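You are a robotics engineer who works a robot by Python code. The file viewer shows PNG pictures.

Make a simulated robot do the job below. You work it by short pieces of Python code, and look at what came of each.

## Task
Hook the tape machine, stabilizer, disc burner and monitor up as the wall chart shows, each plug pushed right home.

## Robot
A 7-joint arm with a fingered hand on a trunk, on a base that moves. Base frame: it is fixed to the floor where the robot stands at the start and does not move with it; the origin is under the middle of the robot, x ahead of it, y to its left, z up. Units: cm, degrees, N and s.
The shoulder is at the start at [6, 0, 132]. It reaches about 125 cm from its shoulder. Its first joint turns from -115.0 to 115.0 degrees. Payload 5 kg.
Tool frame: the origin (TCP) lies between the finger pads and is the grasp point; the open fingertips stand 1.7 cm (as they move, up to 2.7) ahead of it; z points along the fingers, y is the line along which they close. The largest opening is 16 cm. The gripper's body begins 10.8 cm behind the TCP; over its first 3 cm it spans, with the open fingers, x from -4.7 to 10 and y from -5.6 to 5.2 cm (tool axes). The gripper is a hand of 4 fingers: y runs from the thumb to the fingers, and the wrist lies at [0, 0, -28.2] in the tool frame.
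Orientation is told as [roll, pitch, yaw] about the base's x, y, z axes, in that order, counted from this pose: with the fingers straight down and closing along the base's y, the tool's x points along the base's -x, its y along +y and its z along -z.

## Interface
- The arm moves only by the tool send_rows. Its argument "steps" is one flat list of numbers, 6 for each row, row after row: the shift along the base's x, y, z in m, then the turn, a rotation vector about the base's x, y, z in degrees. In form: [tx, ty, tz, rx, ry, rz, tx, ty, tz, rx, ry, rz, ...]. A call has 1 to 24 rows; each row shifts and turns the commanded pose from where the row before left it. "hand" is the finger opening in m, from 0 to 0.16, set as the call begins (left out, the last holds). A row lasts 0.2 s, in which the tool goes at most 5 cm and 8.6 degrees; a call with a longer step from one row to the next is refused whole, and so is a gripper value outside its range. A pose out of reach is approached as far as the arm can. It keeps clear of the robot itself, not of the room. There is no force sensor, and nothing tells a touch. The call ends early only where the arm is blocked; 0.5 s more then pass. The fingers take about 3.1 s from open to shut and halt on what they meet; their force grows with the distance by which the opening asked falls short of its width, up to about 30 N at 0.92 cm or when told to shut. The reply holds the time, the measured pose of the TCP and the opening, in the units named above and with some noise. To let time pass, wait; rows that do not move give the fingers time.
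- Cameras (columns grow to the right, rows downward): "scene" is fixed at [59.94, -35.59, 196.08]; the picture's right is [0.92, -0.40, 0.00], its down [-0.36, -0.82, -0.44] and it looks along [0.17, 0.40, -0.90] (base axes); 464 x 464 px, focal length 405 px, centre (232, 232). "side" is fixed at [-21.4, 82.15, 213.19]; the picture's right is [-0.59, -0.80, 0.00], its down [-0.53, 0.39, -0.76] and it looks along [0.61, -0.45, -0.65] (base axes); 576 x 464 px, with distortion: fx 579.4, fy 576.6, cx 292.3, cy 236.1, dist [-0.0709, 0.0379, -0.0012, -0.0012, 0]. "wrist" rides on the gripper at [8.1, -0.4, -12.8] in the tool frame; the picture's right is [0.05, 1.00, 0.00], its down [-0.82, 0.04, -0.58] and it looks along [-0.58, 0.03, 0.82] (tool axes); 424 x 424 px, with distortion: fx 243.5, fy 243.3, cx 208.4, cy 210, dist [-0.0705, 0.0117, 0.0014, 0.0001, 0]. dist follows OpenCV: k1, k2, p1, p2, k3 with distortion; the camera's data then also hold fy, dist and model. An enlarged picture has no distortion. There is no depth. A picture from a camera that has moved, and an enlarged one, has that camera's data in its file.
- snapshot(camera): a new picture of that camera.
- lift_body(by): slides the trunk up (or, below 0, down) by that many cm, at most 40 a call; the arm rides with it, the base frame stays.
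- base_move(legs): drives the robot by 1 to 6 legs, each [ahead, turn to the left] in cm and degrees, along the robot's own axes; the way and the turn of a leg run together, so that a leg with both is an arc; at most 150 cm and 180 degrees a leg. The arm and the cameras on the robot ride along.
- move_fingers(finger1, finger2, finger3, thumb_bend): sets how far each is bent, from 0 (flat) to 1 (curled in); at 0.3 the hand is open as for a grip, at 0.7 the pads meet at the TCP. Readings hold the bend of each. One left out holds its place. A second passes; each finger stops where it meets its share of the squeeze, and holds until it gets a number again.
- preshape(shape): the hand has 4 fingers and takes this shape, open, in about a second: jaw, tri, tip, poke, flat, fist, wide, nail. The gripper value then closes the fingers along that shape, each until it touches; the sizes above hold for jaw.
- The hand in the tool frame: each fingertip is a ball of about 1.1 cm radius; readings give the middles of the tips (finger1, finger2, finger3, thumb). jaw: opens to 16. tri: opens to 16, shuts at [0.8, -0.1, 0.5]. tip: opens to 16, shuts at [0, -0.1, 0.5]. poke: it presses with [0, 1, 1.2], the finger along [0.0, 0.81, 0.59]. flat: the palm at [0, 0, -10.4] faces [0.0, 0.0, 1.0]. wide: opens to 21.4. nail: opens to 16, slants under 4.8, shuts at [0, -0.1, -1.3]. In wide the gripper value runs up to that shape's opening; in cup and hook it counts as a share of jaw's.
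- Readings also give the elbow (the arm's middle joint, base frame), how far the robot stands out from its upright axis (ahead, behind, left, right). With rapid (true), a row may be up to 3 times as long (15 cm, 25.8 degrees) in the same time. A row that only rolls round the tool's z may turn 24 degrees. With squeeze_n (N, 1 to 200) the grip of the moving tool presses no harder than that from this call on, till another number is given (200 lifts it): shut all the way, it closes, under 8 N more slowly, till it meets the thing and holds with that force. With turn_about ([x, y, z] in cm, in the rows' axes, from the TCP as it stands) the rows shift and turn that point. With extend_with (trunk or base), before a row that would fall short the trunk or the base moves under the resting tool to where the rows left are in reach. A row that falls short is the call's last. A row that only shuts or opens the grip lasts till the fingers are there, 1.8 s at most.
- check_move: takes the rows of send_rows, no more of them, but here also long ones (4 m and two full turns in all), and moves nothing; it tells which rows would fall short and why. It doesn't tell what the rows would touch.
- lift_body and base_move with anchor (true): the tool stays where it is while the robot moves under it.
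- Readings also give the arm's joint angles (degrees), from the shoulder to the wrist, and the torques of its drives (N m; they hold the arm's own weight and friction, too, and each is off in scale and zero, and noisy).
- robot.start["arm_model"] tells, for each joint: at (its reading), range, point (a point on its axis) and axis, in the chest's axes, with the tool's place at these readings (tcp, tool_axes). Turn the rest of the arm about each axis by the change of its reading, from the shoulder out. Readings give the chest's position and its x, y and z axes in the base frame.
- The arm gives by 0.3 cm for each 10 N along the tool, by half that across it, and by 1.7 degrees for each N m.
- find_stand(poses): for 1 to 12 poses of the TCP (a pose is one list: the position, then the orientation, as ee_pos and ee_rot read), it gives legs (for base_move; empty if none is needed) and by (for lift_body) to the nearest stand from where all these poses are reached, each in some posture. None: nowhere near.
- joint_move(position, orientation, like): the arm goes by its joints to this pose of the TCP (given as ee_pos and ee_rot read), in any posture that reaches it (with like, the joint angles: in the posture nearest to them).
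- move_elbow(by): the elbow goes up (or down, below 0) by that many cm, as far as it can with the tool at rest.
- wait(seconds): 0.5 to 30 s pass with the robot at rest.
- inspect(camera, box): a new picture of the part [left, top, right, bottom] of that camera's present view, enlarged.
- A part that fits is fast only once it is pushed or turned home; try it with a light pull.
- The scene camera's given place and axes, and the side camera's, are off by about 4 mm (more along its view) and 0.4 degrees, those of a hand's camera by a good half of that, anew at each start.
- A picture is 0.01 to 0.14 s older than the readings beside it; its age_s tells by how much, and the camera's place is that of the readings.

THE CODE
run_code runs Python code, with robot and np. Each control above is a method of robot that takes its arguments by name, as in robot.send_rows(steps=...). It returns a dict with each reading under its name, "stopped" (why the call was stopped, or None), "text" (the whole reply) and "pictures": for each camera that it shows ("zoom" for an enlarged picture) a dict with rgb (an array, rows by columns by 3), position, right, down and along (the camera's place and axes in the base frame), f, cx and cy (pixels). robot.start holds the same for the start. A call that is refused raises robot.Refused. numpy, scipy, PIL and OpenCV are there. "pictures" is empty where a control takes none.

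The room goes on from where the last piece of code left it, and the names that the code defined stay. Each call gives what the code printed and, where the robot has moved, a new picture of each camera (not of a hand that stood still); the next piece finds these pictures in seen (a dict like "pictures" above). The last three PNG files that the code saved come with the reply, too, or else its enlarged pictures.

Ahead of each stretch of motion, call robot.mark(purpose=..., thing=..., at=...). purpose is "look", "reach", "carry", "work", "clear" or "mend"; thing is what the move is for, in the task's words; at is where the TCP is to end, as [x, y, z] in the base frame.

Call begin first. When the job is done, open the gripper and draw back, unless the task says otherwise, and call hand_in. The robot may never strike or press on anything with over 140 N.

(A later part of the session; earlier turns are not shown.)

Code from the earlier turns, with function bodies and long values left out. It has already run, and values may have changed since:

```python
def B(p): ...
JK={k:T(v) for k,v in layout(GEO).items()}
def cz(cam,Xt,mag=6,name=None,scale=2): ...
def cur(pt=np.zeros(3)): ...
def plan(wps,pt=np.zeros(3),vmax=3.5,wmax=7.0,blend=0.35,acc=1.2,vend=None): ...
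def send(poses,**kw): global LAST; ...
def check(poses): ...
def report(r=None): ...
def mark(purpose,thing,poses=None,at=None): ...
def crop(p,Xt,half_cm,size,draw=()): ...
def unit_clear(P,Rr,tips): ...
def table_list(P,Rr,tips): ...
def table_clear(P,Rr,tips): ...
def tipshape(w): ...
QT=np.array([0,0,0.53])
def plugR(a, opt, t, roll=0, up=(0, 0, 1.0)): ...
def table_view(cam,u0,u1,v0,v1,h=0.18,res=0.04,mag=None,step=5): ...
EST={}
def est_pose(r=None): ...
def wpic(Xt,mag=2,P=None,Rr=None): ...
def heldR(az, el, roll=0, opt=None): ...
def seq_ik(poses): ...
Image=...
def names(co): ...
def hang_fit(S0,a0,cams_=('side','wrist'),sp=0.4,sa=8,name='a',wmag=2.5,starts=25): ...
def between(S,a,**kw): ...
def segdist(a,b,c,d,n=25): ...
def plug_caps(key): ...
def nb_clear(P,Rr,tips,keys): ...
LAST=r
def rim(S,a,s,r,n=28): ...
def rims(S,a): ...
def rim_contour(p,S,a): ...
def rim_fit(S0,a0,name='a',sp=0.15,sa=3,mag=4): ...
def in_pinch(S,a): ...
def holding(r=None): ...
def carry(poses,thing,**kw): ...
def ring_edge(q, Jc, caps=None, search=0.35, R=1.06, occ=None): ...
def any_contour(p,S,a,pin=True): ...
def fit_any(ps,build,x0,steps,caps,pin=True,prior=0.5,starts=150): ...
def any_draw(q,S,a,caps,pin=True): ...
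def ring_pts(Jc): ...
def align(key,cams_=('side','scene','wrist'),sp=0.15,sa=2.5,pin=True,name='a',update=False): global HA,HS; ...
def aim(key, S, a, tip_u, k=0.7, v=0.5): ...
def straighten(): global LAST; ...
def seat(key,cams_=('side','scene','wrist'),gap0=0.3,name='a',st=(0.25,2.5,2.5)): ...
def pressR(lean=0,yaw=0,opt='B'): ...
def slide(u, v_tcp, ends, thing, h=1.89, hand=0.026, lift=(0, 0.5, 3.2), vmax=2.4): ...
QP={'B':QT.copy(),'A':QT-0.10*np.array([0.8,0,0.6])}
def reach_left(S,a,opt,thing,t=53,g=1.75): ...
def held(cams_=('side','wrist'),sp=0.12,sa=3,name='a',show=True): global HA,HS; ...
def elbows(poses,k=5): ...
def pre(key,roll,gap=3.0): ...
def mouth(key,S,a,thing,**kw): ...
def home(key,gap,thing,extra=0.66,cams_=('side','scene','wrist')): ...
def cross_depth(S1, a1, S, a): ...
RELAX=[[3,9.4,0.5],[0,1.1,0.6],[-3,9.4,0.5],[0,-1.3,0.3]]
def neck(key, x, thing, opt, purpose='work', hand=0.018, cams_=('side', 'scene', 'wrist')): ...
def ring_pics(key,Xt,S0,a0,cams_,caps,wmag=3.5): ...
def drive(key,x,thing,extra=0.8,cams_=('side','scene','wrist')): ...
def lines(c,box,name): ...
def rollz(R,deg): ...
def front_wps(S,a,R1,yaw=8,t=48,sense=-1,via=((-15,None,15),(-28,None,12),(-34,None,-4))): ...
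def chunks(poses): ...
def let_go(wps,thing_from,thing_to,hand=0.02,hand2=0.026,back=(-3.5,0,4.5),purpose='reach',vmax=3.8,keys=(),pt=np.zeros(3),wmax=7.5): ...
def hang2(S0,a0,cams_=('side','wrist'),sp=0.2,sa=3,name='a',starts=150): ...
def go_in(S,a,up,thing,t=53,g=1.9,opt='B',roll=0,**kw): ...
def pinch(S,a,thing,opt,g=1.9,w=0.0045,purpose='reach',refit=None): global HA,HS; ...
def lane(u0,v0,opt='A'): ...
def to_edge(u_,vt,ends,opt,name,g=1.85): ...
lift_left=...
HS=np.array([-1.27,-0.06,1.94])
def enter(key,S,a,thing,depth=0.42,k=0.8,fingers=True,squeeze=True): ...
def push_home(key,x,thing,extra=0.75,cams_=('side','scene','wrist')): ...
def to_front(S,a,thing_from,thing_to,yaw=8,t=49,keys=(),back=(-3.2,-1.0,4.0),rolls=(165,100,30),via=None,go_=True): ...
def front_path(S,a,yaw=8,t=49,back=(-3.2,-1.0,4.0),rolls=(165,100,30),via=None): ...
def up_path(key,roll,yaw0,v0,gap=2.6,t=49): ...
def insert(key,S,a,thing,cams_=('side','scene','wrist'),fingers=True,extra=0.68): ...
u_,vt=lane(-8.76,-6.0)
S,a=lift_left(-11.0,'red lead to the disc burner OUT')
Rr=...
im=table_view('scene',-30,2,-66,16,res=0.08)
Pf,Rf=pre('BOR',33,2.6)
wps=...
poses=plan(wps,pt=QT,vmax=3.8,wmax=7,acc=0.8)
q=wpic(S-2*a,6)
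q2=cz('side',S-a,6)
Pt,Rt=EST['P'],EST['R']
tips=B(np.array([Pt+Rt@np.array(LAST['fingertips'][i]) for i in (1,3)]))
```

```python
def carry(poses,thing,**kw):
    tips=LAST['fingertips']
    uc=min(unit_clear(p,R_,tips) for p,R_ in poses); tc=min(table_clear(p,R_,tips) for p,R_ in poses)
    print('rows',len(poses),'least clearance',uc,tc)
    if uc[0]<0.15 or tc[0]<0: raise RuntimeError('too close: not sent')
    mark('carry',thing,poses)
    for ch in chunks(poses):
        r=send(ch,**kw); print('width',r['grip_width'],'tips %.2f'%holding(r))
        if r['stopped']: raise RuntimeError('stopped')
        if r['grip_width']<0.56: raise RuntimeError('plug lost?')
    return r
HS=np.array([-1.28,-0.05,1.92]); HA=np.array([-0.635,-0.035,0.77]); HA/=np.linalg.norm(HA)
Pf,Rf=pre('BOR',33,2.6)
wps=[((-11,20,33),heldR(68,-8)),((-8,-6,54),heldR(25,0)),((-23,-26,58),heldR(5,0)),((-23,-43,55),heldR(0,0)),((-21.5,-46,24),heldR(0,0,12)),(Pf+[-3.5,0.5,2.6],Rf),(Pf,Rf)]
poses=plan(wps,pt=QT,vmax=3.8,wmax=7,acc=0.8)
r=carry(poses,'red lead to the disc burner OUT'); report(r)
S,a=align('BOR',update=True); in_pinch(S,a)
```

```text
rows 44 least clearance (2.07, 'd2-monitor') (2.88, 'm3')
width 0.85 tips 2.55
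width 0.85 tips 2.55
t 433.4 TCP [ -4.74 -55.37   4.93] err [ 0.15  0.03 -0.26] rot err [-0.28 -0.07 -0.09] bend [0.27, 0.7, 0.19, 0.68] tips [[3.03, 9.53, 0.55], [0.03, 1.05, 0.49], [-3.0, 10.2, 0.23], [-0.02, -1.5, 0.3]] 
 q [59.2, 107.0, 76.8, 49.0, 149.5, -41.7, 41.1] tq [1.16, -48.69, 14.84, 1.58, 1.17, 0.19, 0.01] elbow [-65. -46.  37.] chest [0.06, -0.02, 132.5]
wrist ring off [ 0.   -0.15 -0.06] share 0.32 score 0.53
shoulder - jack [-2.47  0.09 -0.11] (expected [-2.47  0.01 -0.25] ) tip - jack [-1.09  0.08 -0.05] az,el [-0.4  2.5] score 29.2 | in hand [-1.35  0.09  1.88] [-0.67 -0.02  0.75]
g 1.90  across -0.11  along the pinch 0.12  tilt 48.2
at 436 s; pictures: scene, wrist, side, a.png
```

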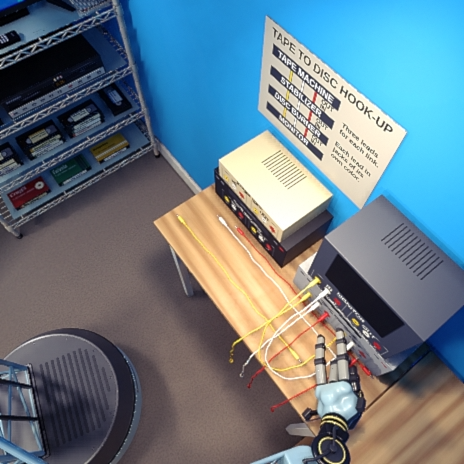

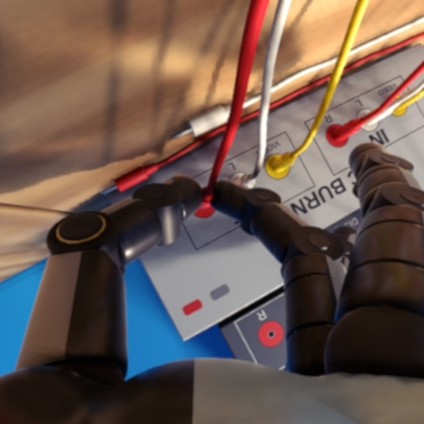

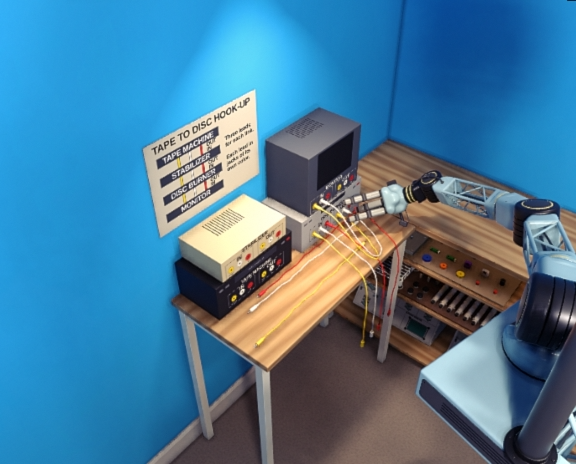

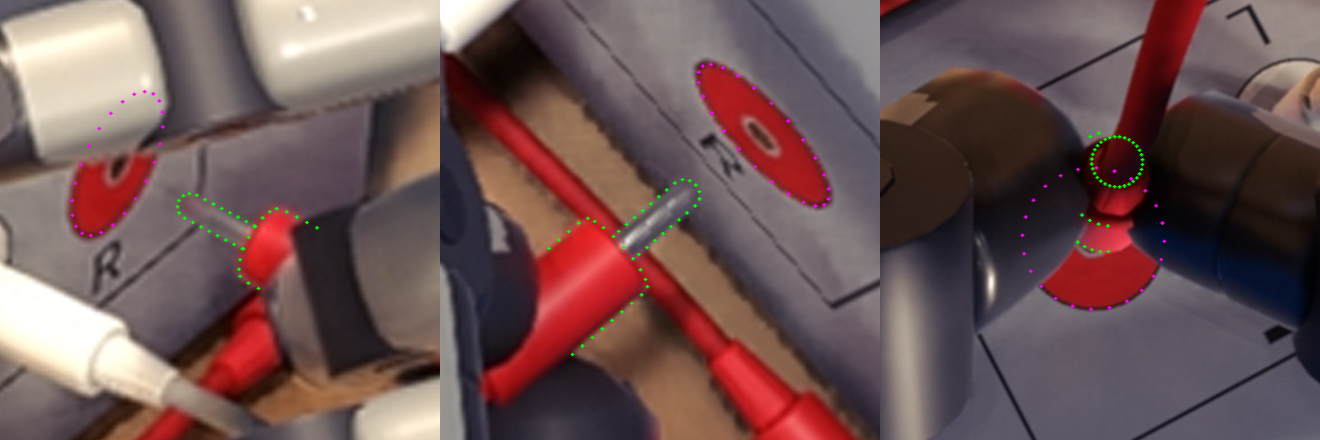

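```python
x_=insert('BOR',S,a,'red plug into the disc burner OUT')
```

```text
rows 2 least clearance (1.04, 'd2-monitor') (2.98, 'm3')
wrist ring off [ 0.   -0.26 -0.07] share 0.26 score 0.57
shoulder - jack [-1.69  0.03  0.03] (expected [-1.7  -0.1  -0.03] ) tip - jack [-0.31  0.01  0.03] az,el [-1.2  0.3] score 30.2 | in hand [-1.35  0.23  1.9 ] [-0.67 -0.03  0.74]
g 1.91  across -0.09  along the pinch 0.30  tilt 48.0
rows 3 least clearance (0.31, 'd2-monitor') (3.05, 'm3')
lag 0.08 tq [0.36, -49.44, 14.44, 1.01, 1.21, 0.62, 0.03]
rows 2 least clearance (0.31, 'd2-monitor') (3.05, 'm3')
squeezed: tips 2.47 apart
bend [0.01, 0.71, 0.01, 0.68] tips apart 2.47 [[3.09, 12.65, -1.58], [-0.05, 1.01, 0.34], [-2.99, 12.51, -1.48], [0.05, -1.46, 0.36]]
wrist ring off [ 0.   -0.22 -0.  ] share 0.21 score 0.51
BOR gap 1.10 az -0.8 el -0.9 score 21.9 | in hand [-1.22  0.19  1.81] [-0.65 -0.04  0.76]
g 1.76  across -0.09  along the pinch 0.25  tilt 49.4
rows 6 least clearance (-0.13, 'd2-monitor') (3.08, 'm3')
t 443.5 TCP [ -2.14 -55.67   5.28] err [-0.6  -0.17 -0.17] rot err [-0.54  0.27 -0.17] bend [0.0, 0.71, 0.0, 0.68] tips [[3.09, 12.65, -1.58], [-0.05, 1.01, 0.34], [-3.04, 12.65, -1.64], [0.05, -1.46, 0.36]] 
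 q [53.6, 105.6, 74.9, 41.6, 152.8, -44.2, 41.2] tq [-5.65, -54.74, 19.19, 1.25, 2.93, 3.13, 0.13] elbow [-61. -44.  38.] chest [-0.11, -0.13, 132.58]
wrist ring off [ 0.   -0.14  0.15] share 0.12 score 0.36
BOR gap 0.00 az -0.1 el -1.3 score 15.8 | in hand [-1.05  0.13  1.94] [-0.65 -0.03  0.76]
g 1.75  across 0.11  along the pinch 0.19  tilt 49.8
rows 3 least clearance (0.2, 'd3-burner') (3.08, 'm3')
t 444.9 TCP [ -2.19 -55.62   5.16] err [ 0.15 -0.12 -0.19] rot err [-0.51  0.02 -0.24] bend [0.0, 0.71, 0.0, 0.68] tips [[3.09, 12.65, -1.58], [-0.05, 1.01, 0.34], [-3.04, 12.65, -1.64], [0.05, -1.46, 0.36]] 
 q [54.3, 105.6, 74.9, 42.7, 152.7, -43.5, 41.2] tq [3.05, -47.87, 12.2, -0.23, 0.8, -0.42, -0.01] elbow [-61. -44.  38.] chest [0.02, -0.03, 132.5]
wrist ring off [ 0.   -0.2   0.04] share 0.18 score 0.41
BOR gap 0.02 az 0.6 el 0.3 score 17.5 | in hand [-1.21  0.12  1.86] [-0.66 -0.01  0.75]
at 445 s; pictures: scene, wrist, side, c.png, b.png, a.png
```

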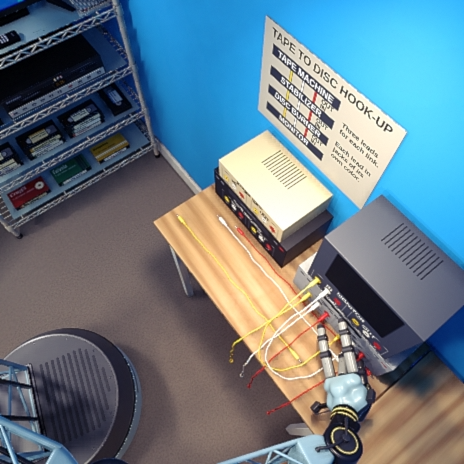

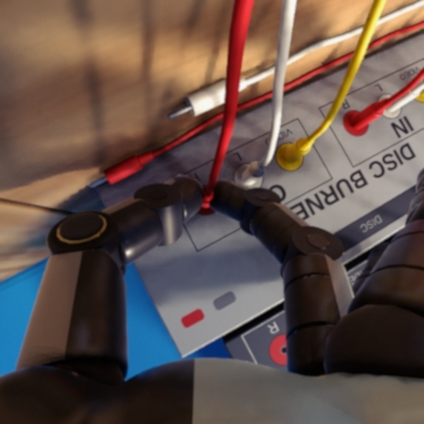

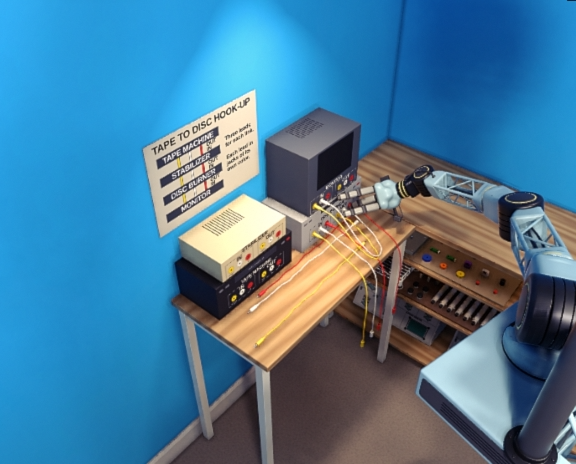

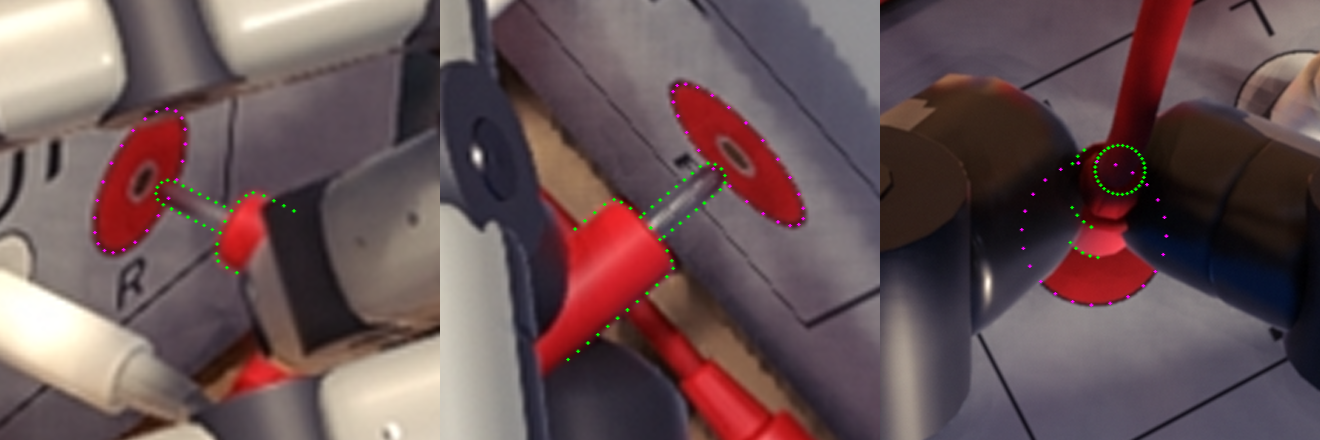

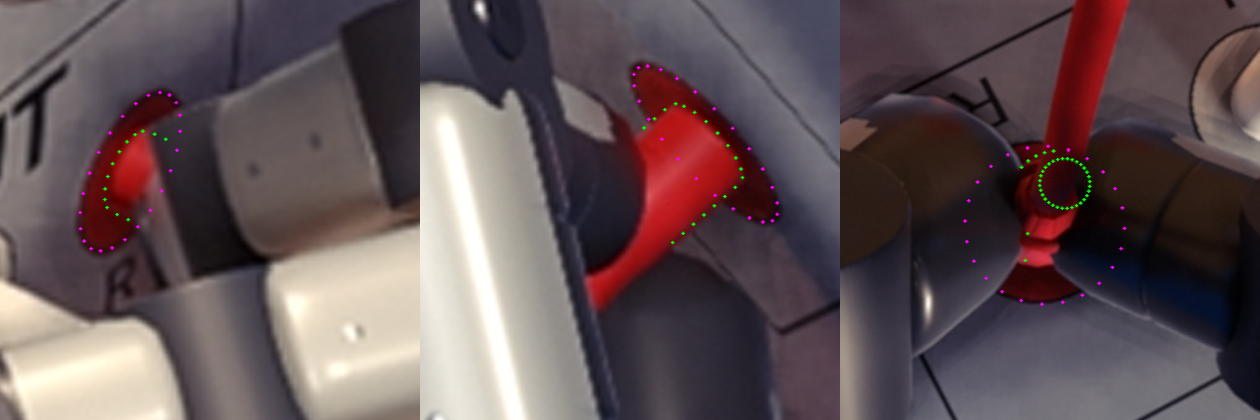

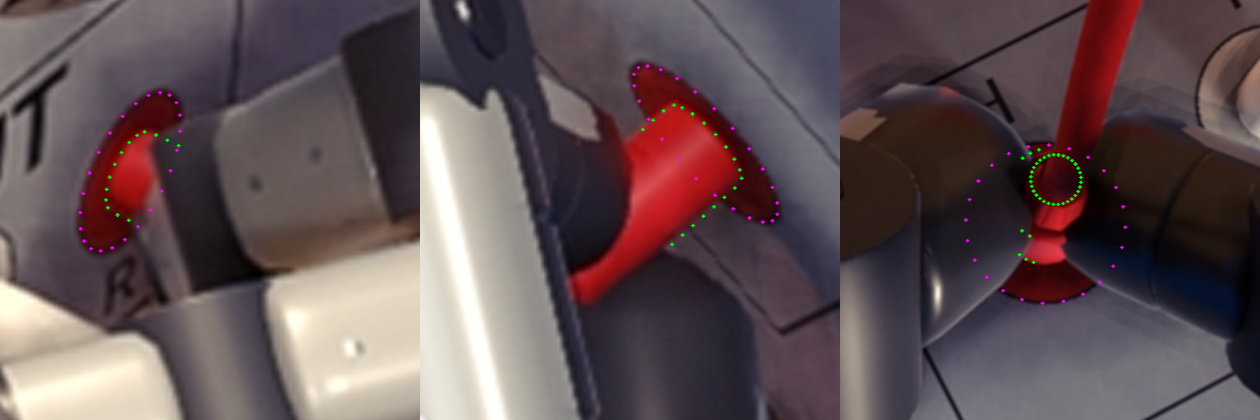

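```python
Image.fromarray(np.hstack([crop(cz(c,[-25,-51,-31],4),[-25,-51,-31],8,450) for c in ('side','scene')])).save('c.png')
Sg,ag=hang_fit([-25.6,-52.3,-32.3],[0.0,0.0,-1.0],cams_=('side','scene'),sp=0.6,sa=5,starts=150,name='b')
Sg2,ag2=hang_fit(Sg,ag,cams_=('side','scene'),sp=0.2,sa=3,starts=40,name='a')
for yaw in (25,):
    wps,poses,up=front_path(Sg2,ag2,yaw); tp=tipshape(2.6)
    print(yaw,min(table_clear(p,R_,tp) for p,R_ in poses[10:]),seq_ik(poses)[-1]); print(check(poses[1::2]+[poses[-1]])[:250])
```

```text
plug: shoulder [-25.63 -52.06 -32.18] az,el [-29.6 -88.4] score 53.1
plug: shoulder [-25.62 -52.06 -32.18] az,el [-24.7 -88. ] score 53.1
25 (1.44, 'd0') (array([ 16., 107., -21.,  69., 159.,  43., -60.]), np.float64(0.0))
every row is in reach
fingertips at the last pose, as now bent (base frame): [[72.0, -47.9, 53.3], [73.4, -36.4, 49.9], [67.7, -47.1, 49.3], [73.8, -34.0, 50.0]]
at 445 s; pictures: scene, wrist, side, c.png, b.png, a.png
```

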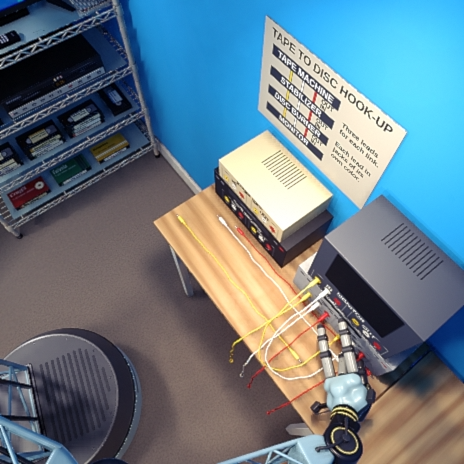

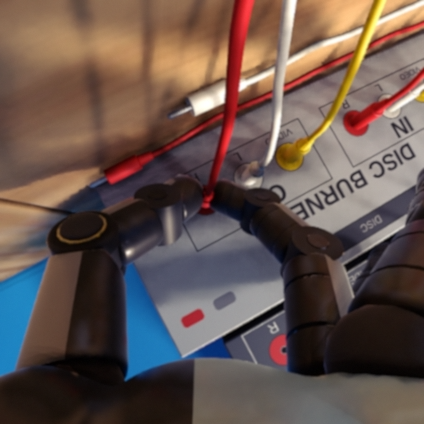

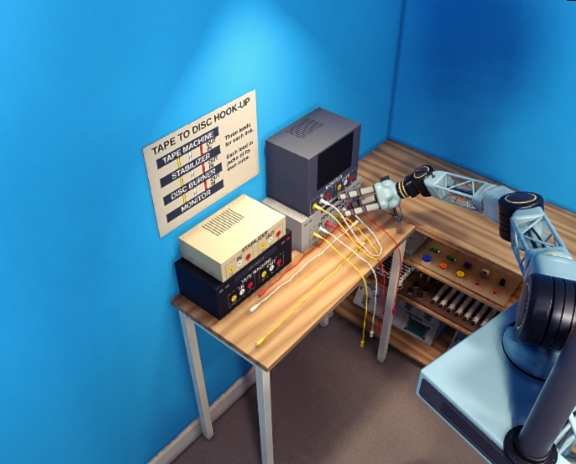

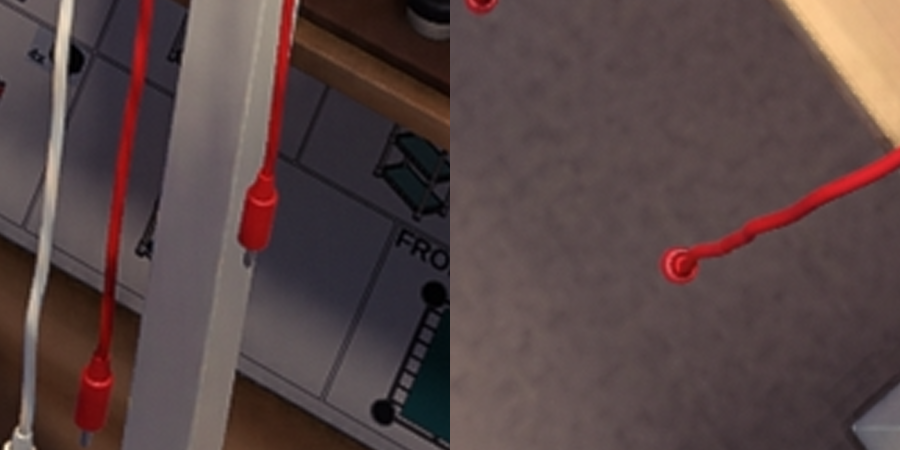

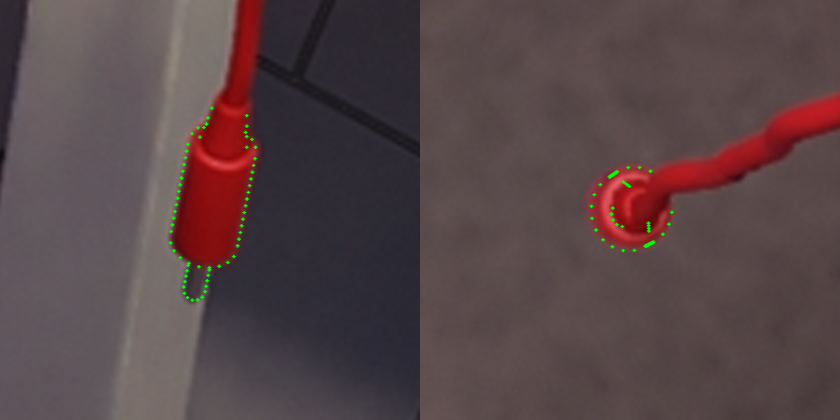

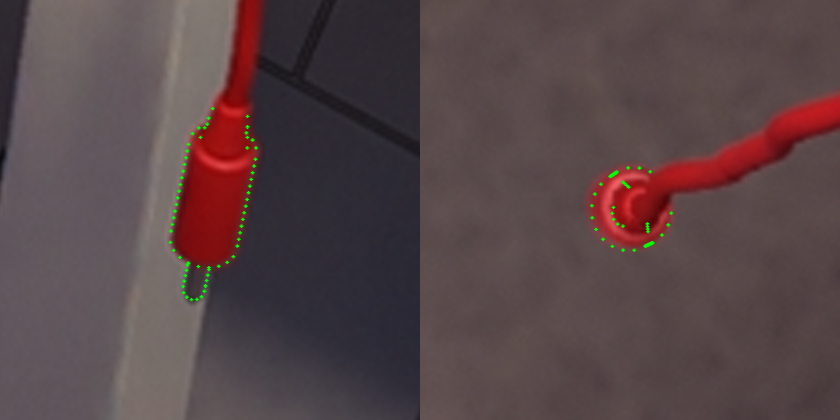

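```python
v=Sg2[1]; wps,poses,up=front_path(Sg2,ag2,23,via=[(-13,-54,16.5),(-27,v+1,17),(-33.5,v+3,2)])
r=let_go(wps,'red plug','free red plug',back=(-3.2,-1.3,4.0),keys=('BOY','BOW','BIR'),pt=QP['A']+[0,-0.1,0])
S,a=rim_fit(Sg2,ag2,sp=0.2,sa=2); in_pinch(S,a)
```

```text
rows 35 units (2.16, 'd3-burner') table (1.18, 'd0') plugs (np.float64(0.99), 'd1-BOW')
opened to 2.0 [0.01, 0.65, 0.01, 0.65]
t 454.9 TCP [-26.03 -51.79 -30.01] err [-0.02  0.06 -0.33] rot err [ 0.33 -0.13  0.37] bend [0.01, 0.64, 0.01, 0.63] tips [[3.01, 12.54, -1.51], [0.0, 2.35, 0.59], [-3.01, 12.48, -1.5], [0.0, -2.57, 0.36]] 
 q [17.5, 107.5, -21.6, 67.2, 156.0, 43.8, -59.0] tq [0.0, -42.71, -5.73, -4.27, 0.43, 1.48, -0.1] elbow [-44. -27.  33.] chest [0.03, -0.03, 132.43]
rims: shoulder [-25.76 -52.04 -32.2 ] az,el [ 21.2 -88.5] score 26.0
g 1.85  across -0.03  along the pinch 0.13  tilt 48.1
at 455 s; pictures: scene, wrist, side, a.png
```

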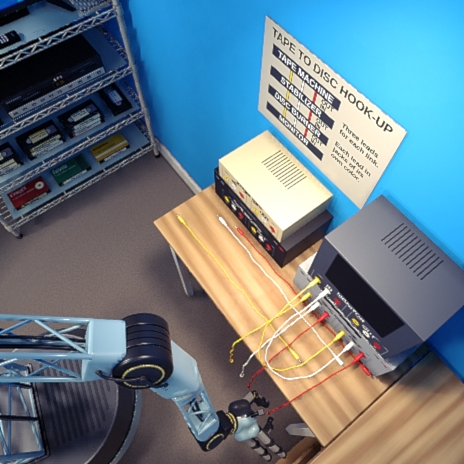

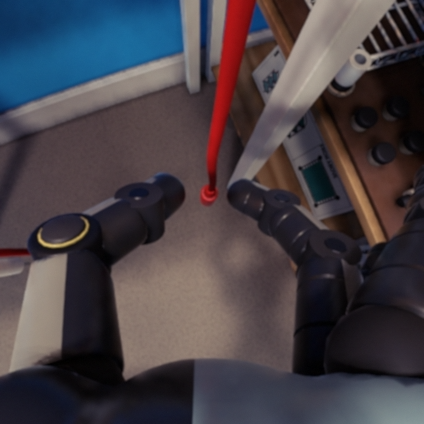

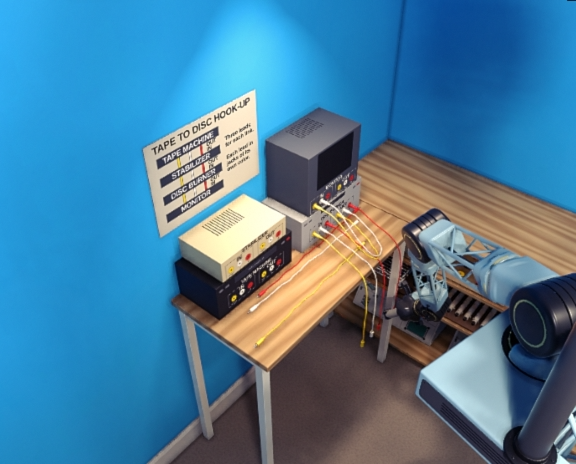

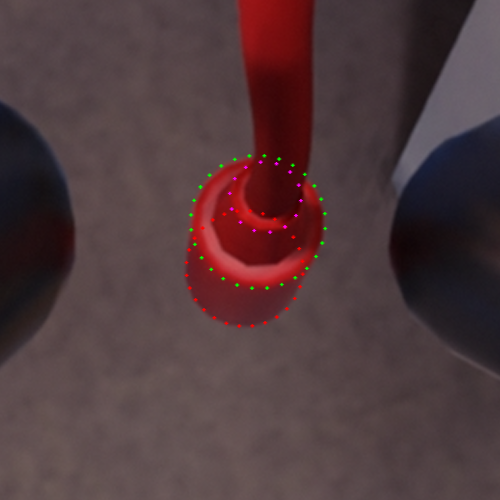

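```python
r=pinch(S,a,'free red plug','A')
S,a=held(cams_=('wrist',),sp=0.08,sa=2,name='b')
def up_wps(key,roll,yaw0,v0,gap=2.6,t=49,ys=(0.7,0.2,0),rolls=(12,65,135),dv=(1.5,0,0)):
    Pf,Rf=pre(key,roll,gap); ym=lambda y:plugR([0,0,-1.],'A',t,0,up=(-np.cos(np.radians(y)),np.sin(np.radians(y)),0)); v1=Pf[1]
    return [((-35,v0+dv[0],-21),rollz(ym(ys[0]),rolls[0])),((-40,0.85*v0+0.15*v1+dv[1],-2),rollz(ym(ys[1]),rolls[1])),((-32,0.5*(v0+v1)+dv[2],17),rollz(ym(ys[2]),rolls[2])),(Pf+[-7,-0.7,3.0],Rf),(Pf,Rf)]
for ys,rolls in [((16,5,0),(12,65,135)),((10,-10,-20),(12,55,115)),((8,-20,-30),(8,45,110))]:
    poses=plan(up_wps('MIR',33,23,-52,ys=ys,rolls=rolls),pt=QT,vmax=3.6,wmax=7.5,acc=0.8); print(ys,len(poses),min(table_clear(p,R_,RELAX) for p,R_ in poses)); elbows(poses,12)
    print(check(poses[1::2]+[poses[-1],(poses[-1][0]+[3.4,0,0],poses[-1][1])])[:150])
```

```text
rows 4 least clearance (29.93, 'cam-burner') (1.06, 'd0')
closed: tips 2.62 apart, width 1.05 [0.23, 0.7, 0.26, 0.68]
held: shoulder [-1.31 -0.16  1.85] axis [-0.66 -0.05  0.75] score 8.7 | world [-25.72 -51.78 -32.18] [ 38.5 -86.7] g 1.86  across -0.11  along the pinch -0.08  tilt 48.6
(16, 5, 0) 33 (3.48, 'd0')
[ 17. 106. -22.  70. 156.  45. -59.] 0.0 elbow [-43. -27.  34.]
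[ 36.  66. -12. 112. 121.  49.  -1.] 0.0 elbow [-53. -38.  68.]
[ 39.  53.   4. 103.  85.  39. 127.] 0.0 elbow [-57. -35.  79.]
[ 32.  65.   6.  82.  83.  46. 169.] 0.0 elbow [-50. -35.  69.]
every row is in reach
fingertips at the last pose, as now bent (base frame): [[90.3, -10.8, 99.8], [94.8, -18.5, 97.4], [94.7, -12.2, 103.7], [95.3, -
(10, -10, -20) 35 (3.47, 'd0')
[ 17. 106. -22.  70. 156.  45. -59.] 0.0 elbow [-43. -27.  34.]
[ 27.  68. -26. 107. 105.  60.   3.] 0.0 elbow [-48. -34.  67.]
[ 21.  58. -23.  98.  90.  64. 116.] 0.0 elbow [-47. -28.  75.]
[ 18.  66. -15.  82.  98.  60. 169.] 0.0 elbow [-43. -27.  68.]
every row is in reach
fingertips at the last pose, as now bent (base frame): [[90.3, -10.8, 99.8], [94.8, -18.5, 97.4], [94.7, -12.1, 103.7], [95.3, -
(8, -20, -30) 37 (3.47, 'd0')
[ 17. 106. -22.  70. 156.  45. -59.] 0.0 elbow [-43. -27.  34.]
[ 22.  72. -34. 102. 100.  69.  -5.] 0.0 elbow [-45. -32.  64.]
[ 16.  62. -32.  96.  91.  74. 102.] 0.0 elbow [-44. -26.  72.]
[ 13.  68. -23.  82. 102.  65. 170.] 0.0 elbow [-41. -25.  67.]
[ 13.  68. -23.  82. 102.  65. 170.] 0.0 elbow [-41. -25.  67.]
every row is in reach
fingertips at the last pose, as now bent (base frame): [[90.3, -10.8, 99.8], [94.8, -18.5, 97.4], [94.7, -12.1, 103.7], [95.3, -
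at 457 s; pictures: scene, wrist, side, b.png
```

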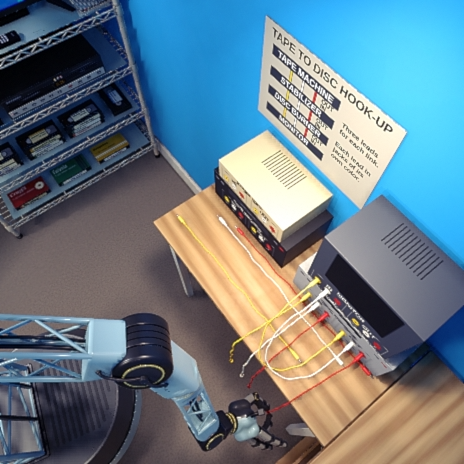

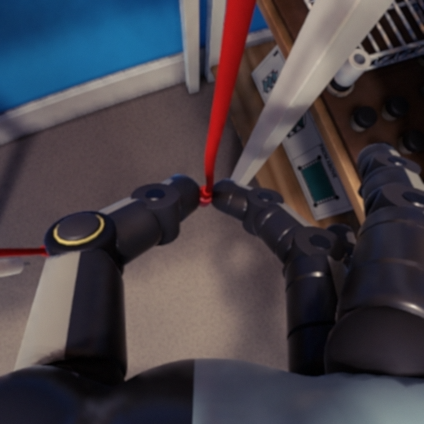

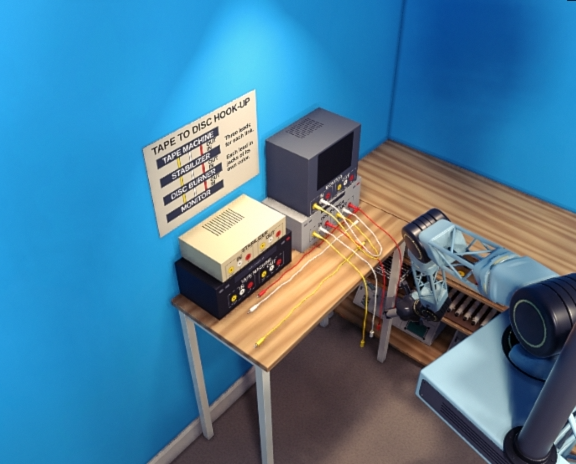

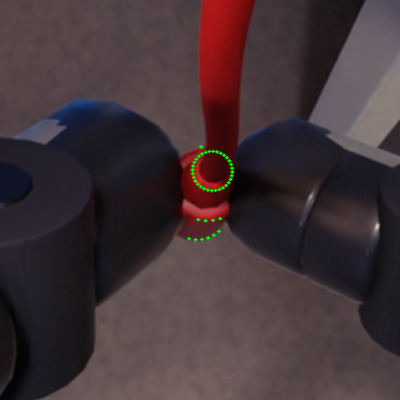

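```python
for ys,rolls in [((18,14,12),(12,70,145)),((18,18,22),(12,75,155)),((18,22,30),(12,80,160))]:
    poses=plan(up_wps('MIR',33,23,-52,ys=ys,rolls=rolls),pt=QT,vmax=3.6,wmax=7.5,acc=0.8); print(ys,len(poses),min(table_clear(p,R_,RELAX) for p,R_ in poses)); elbows(poses,6)
    print(check(poses[1::2]+[poses[-1],(poses[-1][0]+[3.4,0,0],poses[-1][1])])[:100])
```

```text
(18, 14, 12) 34 (3.48, 'd0')
[ 17. 106. -22.  70. 157.  45. -59.] 0.0 elbow [-43. -27.  34.]
[ 25.  89. -19.  97. 145.  55. -46.] 0.0 elbow [-45. -34.  49.]
[ 38.  69.  -8. 113. 135.  48. -12.] 0.0 elbow [-54. -40.  66.]
[ 48.  55.   8. 120. 136.  33.  25.] 0.0 elbow [-62. -39.  77.]
[ 70.  60.  43. 113. 136.   3.  57.] 0.0 elbow [-75. -46.  74.]
[ 69.  87.  67.  88. 151. -22.  59.] 0.0 elbow [-73. -50.  53.]
[ 64.  90.  67.  82. 151. -23.  59.] 0.0 elbow [-68. -49.  50.]
every row is in reach
fingertips at the last pose, as now bent (base frame): [[90.3, -10.8, 99.8], [
(18, 18, 22) 35 (3.48, 'd0')
[ 17. 106. -22.  70. 157.  45. -59.] 0.0 elbow [-43. -27.  34.]
[ 25.  89. -18.  97. 146.  55. -46.] 0.0 elbow [-45. -34.  49.]
[ 38.  72.  -7. 112. 141.  48. -16.] 0.0 elbow [-53. -40.  63.]
[ 48.  59.   8. 121. 148.  37.  15.] 0.0 elbow [-61. -41.  74.]
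[ 59.  52.  28. 121. 161.  20.  44.] 0.0 elbow [-69. -41.  80.]
[ 70.  82.  62.  92. 164. -19.  49.] 0.0 elbow [-74. -50.  57.]
[ 63.  86.  62.  82. 164. -21.  49.] 0.0 elbow [-68. -49.  53.]
every row is in reach
fingertips at the last pose, as now bent (base frame): [[90.3, -10.8, 99.8], [
(18, 22, 30) 36 (3.48, 'd0')
[ 17. 106. -22.  70. 157.  45. -59.] 0.0 elbow [-43. -27.  34.]
[ 25.  89. -18.  97. 147.  55. -46.] 0.0 elbow [-45. -34.  49.]
[ 38.  73.  -7. 112. 145.  49. -18.] 0.0 elbow [-53. -40.  62.]
[ 48.  61.   8. 121. 155.  40.   9.] 0.0 elbow [-61. -41.  72.]
[ 46.  50.  14. 124. 164.  31.  51.] 0.0 elbow [-61. -36.  81.]
[ 72.  77.  59.  98. 156. -13.  57.] 0.0 elbow [-76. -50.  61.]
[ 64.  88.  64.  82. 158. -22.  54.] 0.0 elbow [-68. -49.  52.]
every row is in reach
fingertips at the last pose, as now bent (base frame): [[90.3, -10.8, 99.8], [
at 457 s; pictures: scene, wrist, side
```

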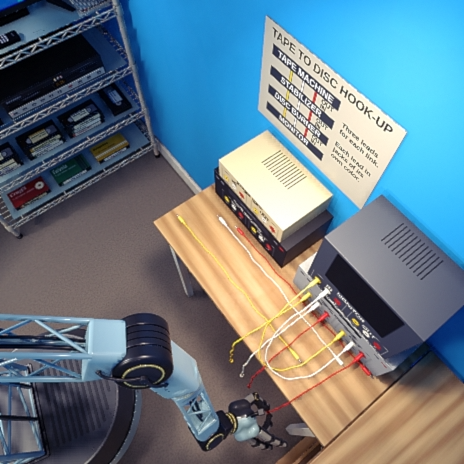

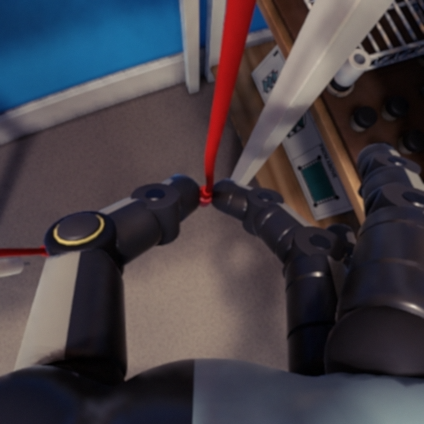

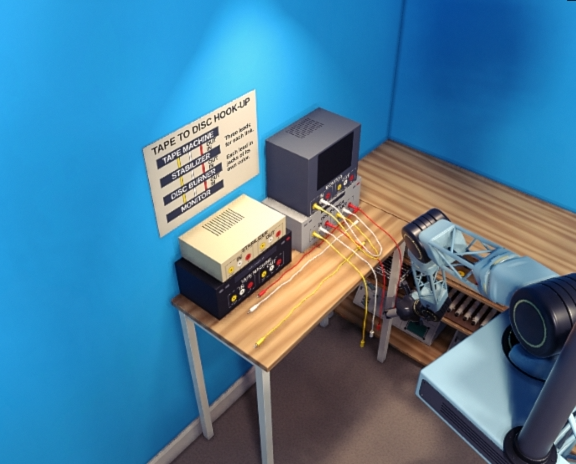

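```python
poses=plan(up_wps('MIR',33,23,-52,ys=(18,15,14),rolls=(12,70,147)),pt=QT,vmax=3.6,wmax=7.5,acc=0.8)
print(min(nb_clear(p,R_,RELAX,['MIY','MIW'])[0] for p,R_ in poses[-9:]))
r=carry(poses,'red lead to the monitor IN'); report(r)
S,a=align('MIR',update=True); in_pinch(S,a)
```

```text
(np.float64(1.24), 'd1-MIW')
rows 34 least clearance (1.99, 'd2-monitor') (3.07, 'd0')
width 0.96 tips 2.76
width 0.95 tips 2.76
t 464.7 TCP [ -4.86 -41.78  17.03] err [-0.   -0.02 -0.18] rot err [-0.29  0.24 -0.17] bend [0.27, 0.7, 0.27, 0.68] tips [[3.03, 9.54, 0.49], [-0.04, 1.15, 0.47], [-3.05, 9.51, 0.45], [-0.04, -1.61, 0.31]] 
 q [65.5, 94.0, 71.4, 81.1, 137.7, -25.3, 67.4] tq [1.35, -43.44, 19.06, 0.51, 0.59, 1.04, 0.1] elbow [-70. -49.  48.] chest [0.09, 0.02, 132.59]
wrist ring off [ 0.   -0.18  0.02] share 0.38 score 0.55
shoulder - jack [-2.5   0.21 -0.26] (expected [-2.57  0.04 -0.22] ) tip - jack [-1.12  0.17 -0.24] az,el [-1.9  0.8] score 39.6 | in hand [-1.27 -0.04  1.99] [-0.68 -0.06  0.73]
g 1.93  across 0.07  along the pinch 0.08  tilt 46.9
at 465 s; pictures: scene, wrist, side, a.png
```

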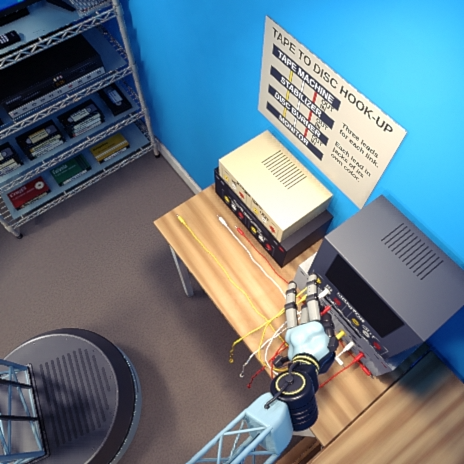

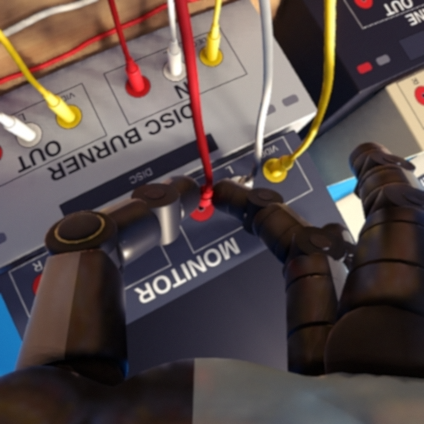

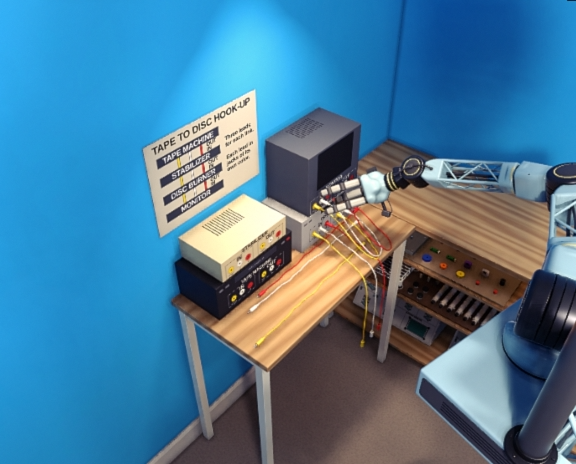

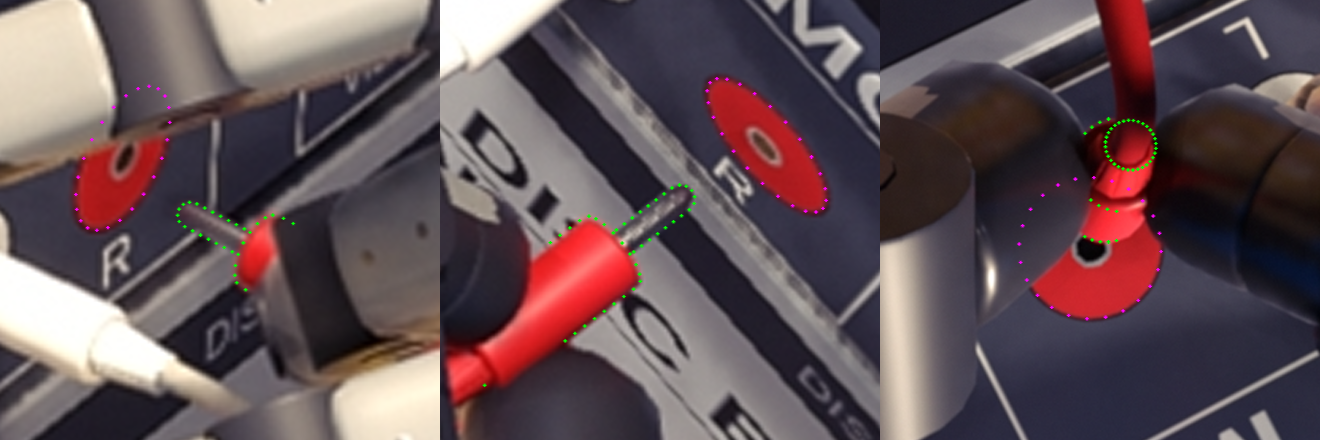

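```python
x_=insert('MIR',S,a,'red plug into the monitor IN')
```

```text
rows 2 least clearance (1.11, 'd2-monitor') (15.06, 'd3')
wrist ring off [ 0.   -0.13  0.05] share 0.28 score 0.53
shoulder - jack [-1.7  -0.02 -0.06] (expected [-1.63  0.02 -0.06] ) tip - jack [-0.32 -0.04 -0.04] az,el [-0.6  0.7] score 39.2 | in hand [-1.24 -0.07  1.93] [-0.68 -0.06  0.73]
g 1.87  across 0.06  along the pinch 0.03  tilt 46.7
rows 3 least clearance (0.37, 'd2-monitor') (15.23, 'd3')
lag 0.08 tq [0.76, -44.76, 19.48, -0.21, 0.73, 1.48, 0.14]
rows 2 least clearance (0.37, 'd2-monitor') (15.23, 'd3')
squeezed: tips 2.59 apart
bend [0.03, 0.7, 0.01, 0.68] tips apart 2.56 [[2.95, 12.37, -1.4], [0.02, 1.08, 0.51], [-2.99, 12.45, -1.51], [-0.04, -1.48, 0.3]]
wrist ring off [ 0.   -0.13  0.02] share 0.19 score 0.52
MIR gap 1.06 az 0.8 el -0.6 score 26.1 | in hand [-1.2  -0.05  1.97] [-0.66 -0.05  0.75]
g 1.87  across 0.05  along the pinch 0.04  tilt 48.7
rows 6 least clearance (-0.1, 'd3-monitor') (15.3, 'm3')
t 469.4 TCP [ -2.16 -41.95  17.31] err [-0.66  0.03 -0.33] rot err [-0.2   0.21 -0.31] bend [0.01, 0.7, 0.0, 0.68] tips [[3.05, 12.62, -1.62], [0.0, 1.25, 0.44], [-2.98, 12.57, -1.61], [-0.04, -1.48, 0.3]] 
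 q [62.0, 94.8, 73.1, 75.6, 138.3, -29.0, 66.5] tq [-6.41, -47.29, 26.14, -1.28, 1.45, 5.0, 0.15] elbow [-67. -48.  47.] chest [-0.2, 0.05, 132.66]
wrist ring off [ 0.   -0.15  0.02] share 0.17 score 0.41
MIR gap 0.01 az 0.5 el -1.4 score 22.3 | in hand [-1.07 -0.05  1.9 ] [-0.66 -0.06  0.75]
g 1.74  across 0.09  along the pinch 0.05  tilt 48.9
rows 3 least clearance (0.18, 'd3-monitor') (15.3, 'm3')
t 470.2 TCP [ -2.24 -42.05  17.28] err [ 0.12 -0.08 -0.26] rot err [-0.27  0.24 -0.38] bend [0.01, 0.7, 0.0, 0.68] tips [[3.05, 12.62, -1.62], [0.03, 1.09, 0.49], [-2.98, 12.57, -1.61], [-0.04, -1.48, 0.3]] 
 q [62.4, 94.6, 72.9, 76.2, 138.2, -28.6, 66.7] tq [0.62, -44.02, 19.73, 0.78, 0.84, 0.58, -0.01] elbow [-67. -48.  47.] chest [0.07, -0.11, 132.69]
wrist ring off [ 0.   -0.23  0.02] share 0.17 score 0.43
MIR gap 0.02 az -0.5 el -0.8 score 19.7 | in hand [-1.15 -0.03  1.95] [-0.67 -0.07  0.74]
at 470 s; pictures: scene, wrist, side, c.png, b.png, a.png
```

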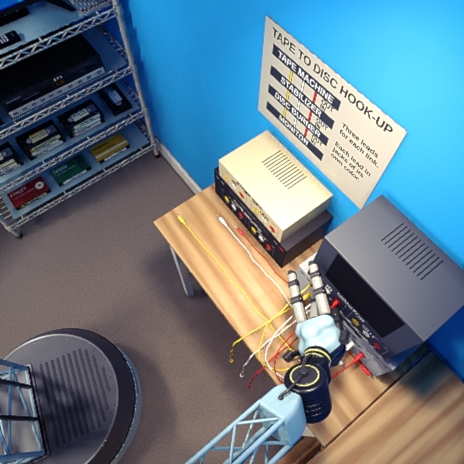

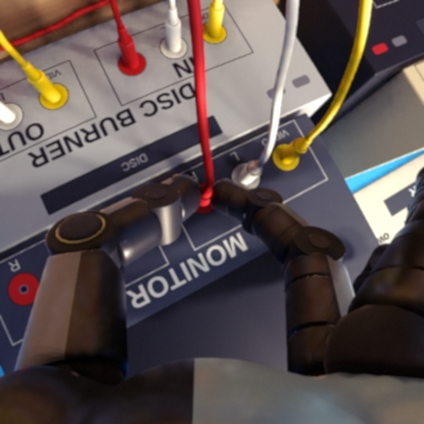

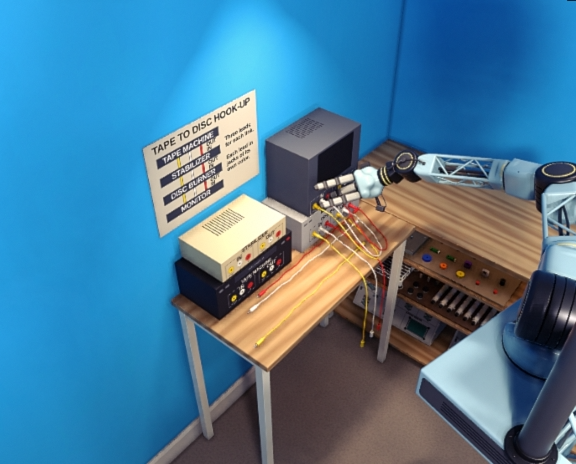

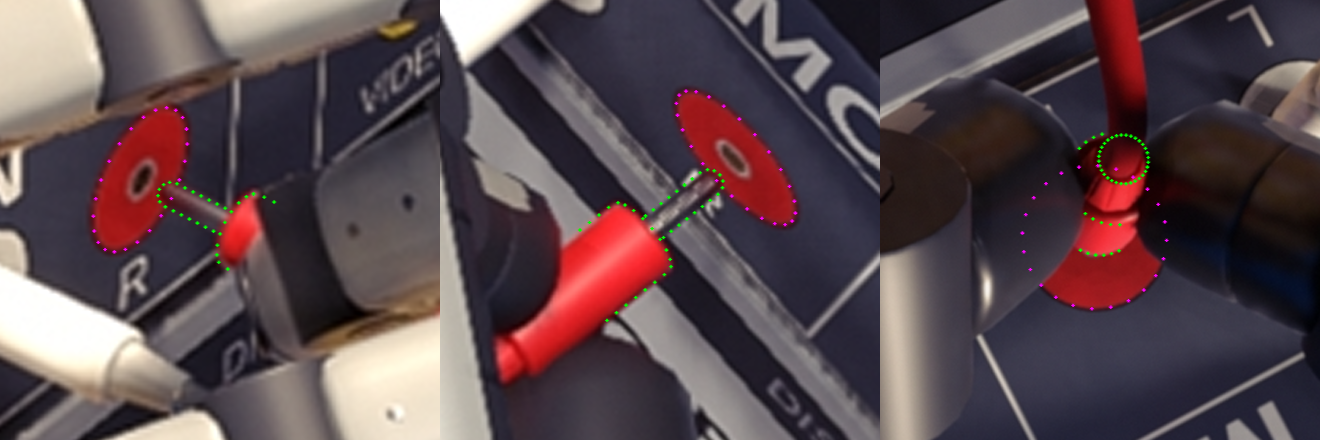

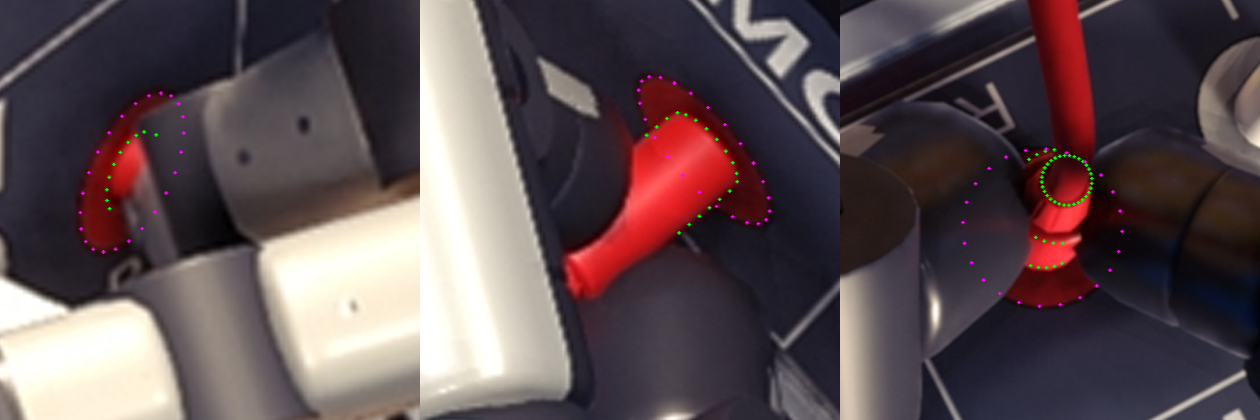

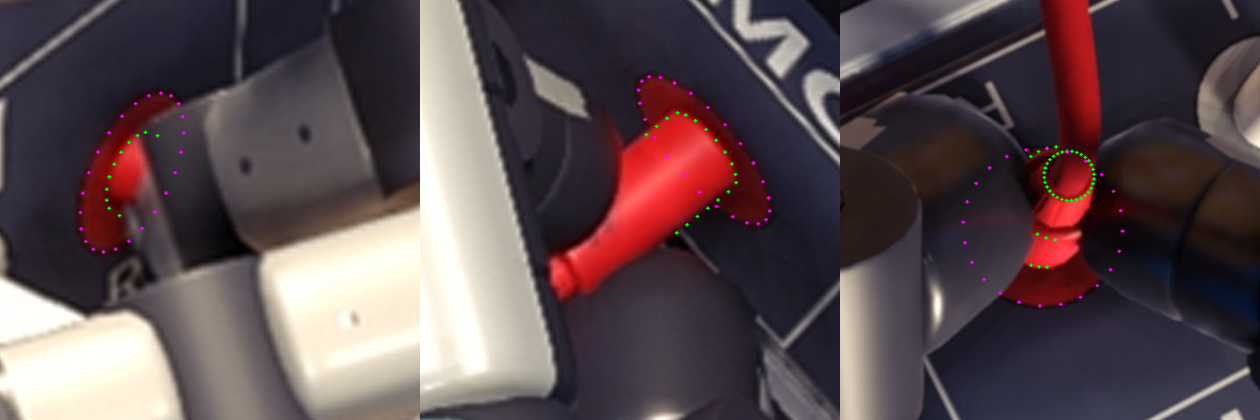

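```python
u_,vt=lane(-4.43,2.2)
Rw=pressR(16,0,'A'); PT2=np.array([0,0,0.53])
wps=[((-11,-36,24),pressR(48,0,'A')),((-11,-18,14),pressR(30,0,'A')),((u_-1.2,vt-0.3,6.2),Rw),((u_,vt,2.9),Rw)]
P,Rr=cur(PT2); poses=plan([(P+np.array([-3.2,-1.3,4.2]),Rr)]+wps,pt=PT2,vmax=3.8,wmax=7.5,acc=0.9); elbows(poses,6)
print(unit_clear(np.array([u_,vt,1.36])-Rw@PT2,Rw,tipshape(2.6)),table_list(np.array([u_,vt,1.36])-Rw@PT2,Rw,tipshape(2.6))[:4])
txt=check(poses[:21]+[(np.array([u,v,2.0]),Rw) for u,v in ((-7,0),(-11,8),(-12,16))]); print(txt[:200])
if txt.startswith('every'):
    r=let_go(wps,'red plug','white lead',back=(-3.2,-1.3,4.2),keys=('MIY','MIW'),pt=PT2)
    Pt,Rt=est_pose(); print('est',Pt,'cmd',cur()[0])
    for k in ('BOR','MIR'): x_=seat(k,cams_=('scene',),gap0=0.04,st=(0.1,1.5,1.5))
    q=wpic([u_,vt,0.5],2); Image.fromarray(crop(q,[u_,vt,1],6,500,[(B(np.array([[u_,v,0.18] for v in np.arange(vt-3,vt+3,0.5)])),(0,255,0))])).save('a.png')
```

```text
plug [-4.41  2.19 88.71] 69.9
cord at [[-4.38, -4.23], [-4.38, -4.36]]
[ 63.  94.  74.  77. 139. -29.  67.] 0.0 elbow [-67. -49.  47.]
[ 46.  52.  33. 110. 149.  14.  77.] 0.0 elbow [-60. -36.  80.]
[  5.  52.   7. 109. 164.   7.  90.] 0.0 elbow [-43. -14.  79.]
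[ -7.  64.   5.  90. 164. -10. 100.] 0.0 elbow [-36.  -7.  70.]
[ -7.  64.   5.  90. 164. -10. 100.] 0.0 elbow [-36.  -7.  70.]
(0.91, 'd2-tape') [(0.14, 'd3'), (0.19, 'd1'), (1.38, 'd0'), (1.95, 'm3')]
every row is in reach
fingertips at the last pose, as now bent (base frame): [[64.5, 45.3, 82.5], [70.5, 34.9, 81.4], [70.1, 46.6, 84.2], [71.1, 32.4, 81.6]]
rows 19 units (0.91, 'd2-tape') table (1.68, 'd3') plugs (np.float64(1.14), 'd1-MIW')
opened to 1.94 [0.01, 0.66, 0.0, 0.65]
t 476.8 TCP [-4.54 -5.62  3.16] err [-0.06  0.17 -0.25] rot err [-0.19  0.   -0.16] bend [0.01, 0.65, 0.01, 0.65] tips [[3.04, 12.54, -1.53], [0.0, 1.98, 0.53], [-2.94, 12.55, -1.52], [-0.04, -2.19, 0.48]] 
 q [-2.7, 64.7, 11.0, 90.2, 139.6, -12.3, 120.9] tq [0.51, -45.66, 3.62, -9.35, -0.22, 0.62, 0.09] elbow [-36. -10.  69.] chest [-0.0, -0.06, 131.88]
est [-4.55 -5.58  3.13] cmd [-4.48 -5.79  3.41]
BOR gap 0.06 az -0.4 el -0.0 score 18.9 | in hand [ -4.94 -49.67  -0.44] [-0.96 -0.    0.28]
MIR gap 0.03 az -0.8 el -0.1 score 22.2 | in hand [ -8.23 -36.12 -11.97] [-0.96 -0.01  0.28]
at 477 s; pictures: scene, wrist, side, b.png, a.png
```

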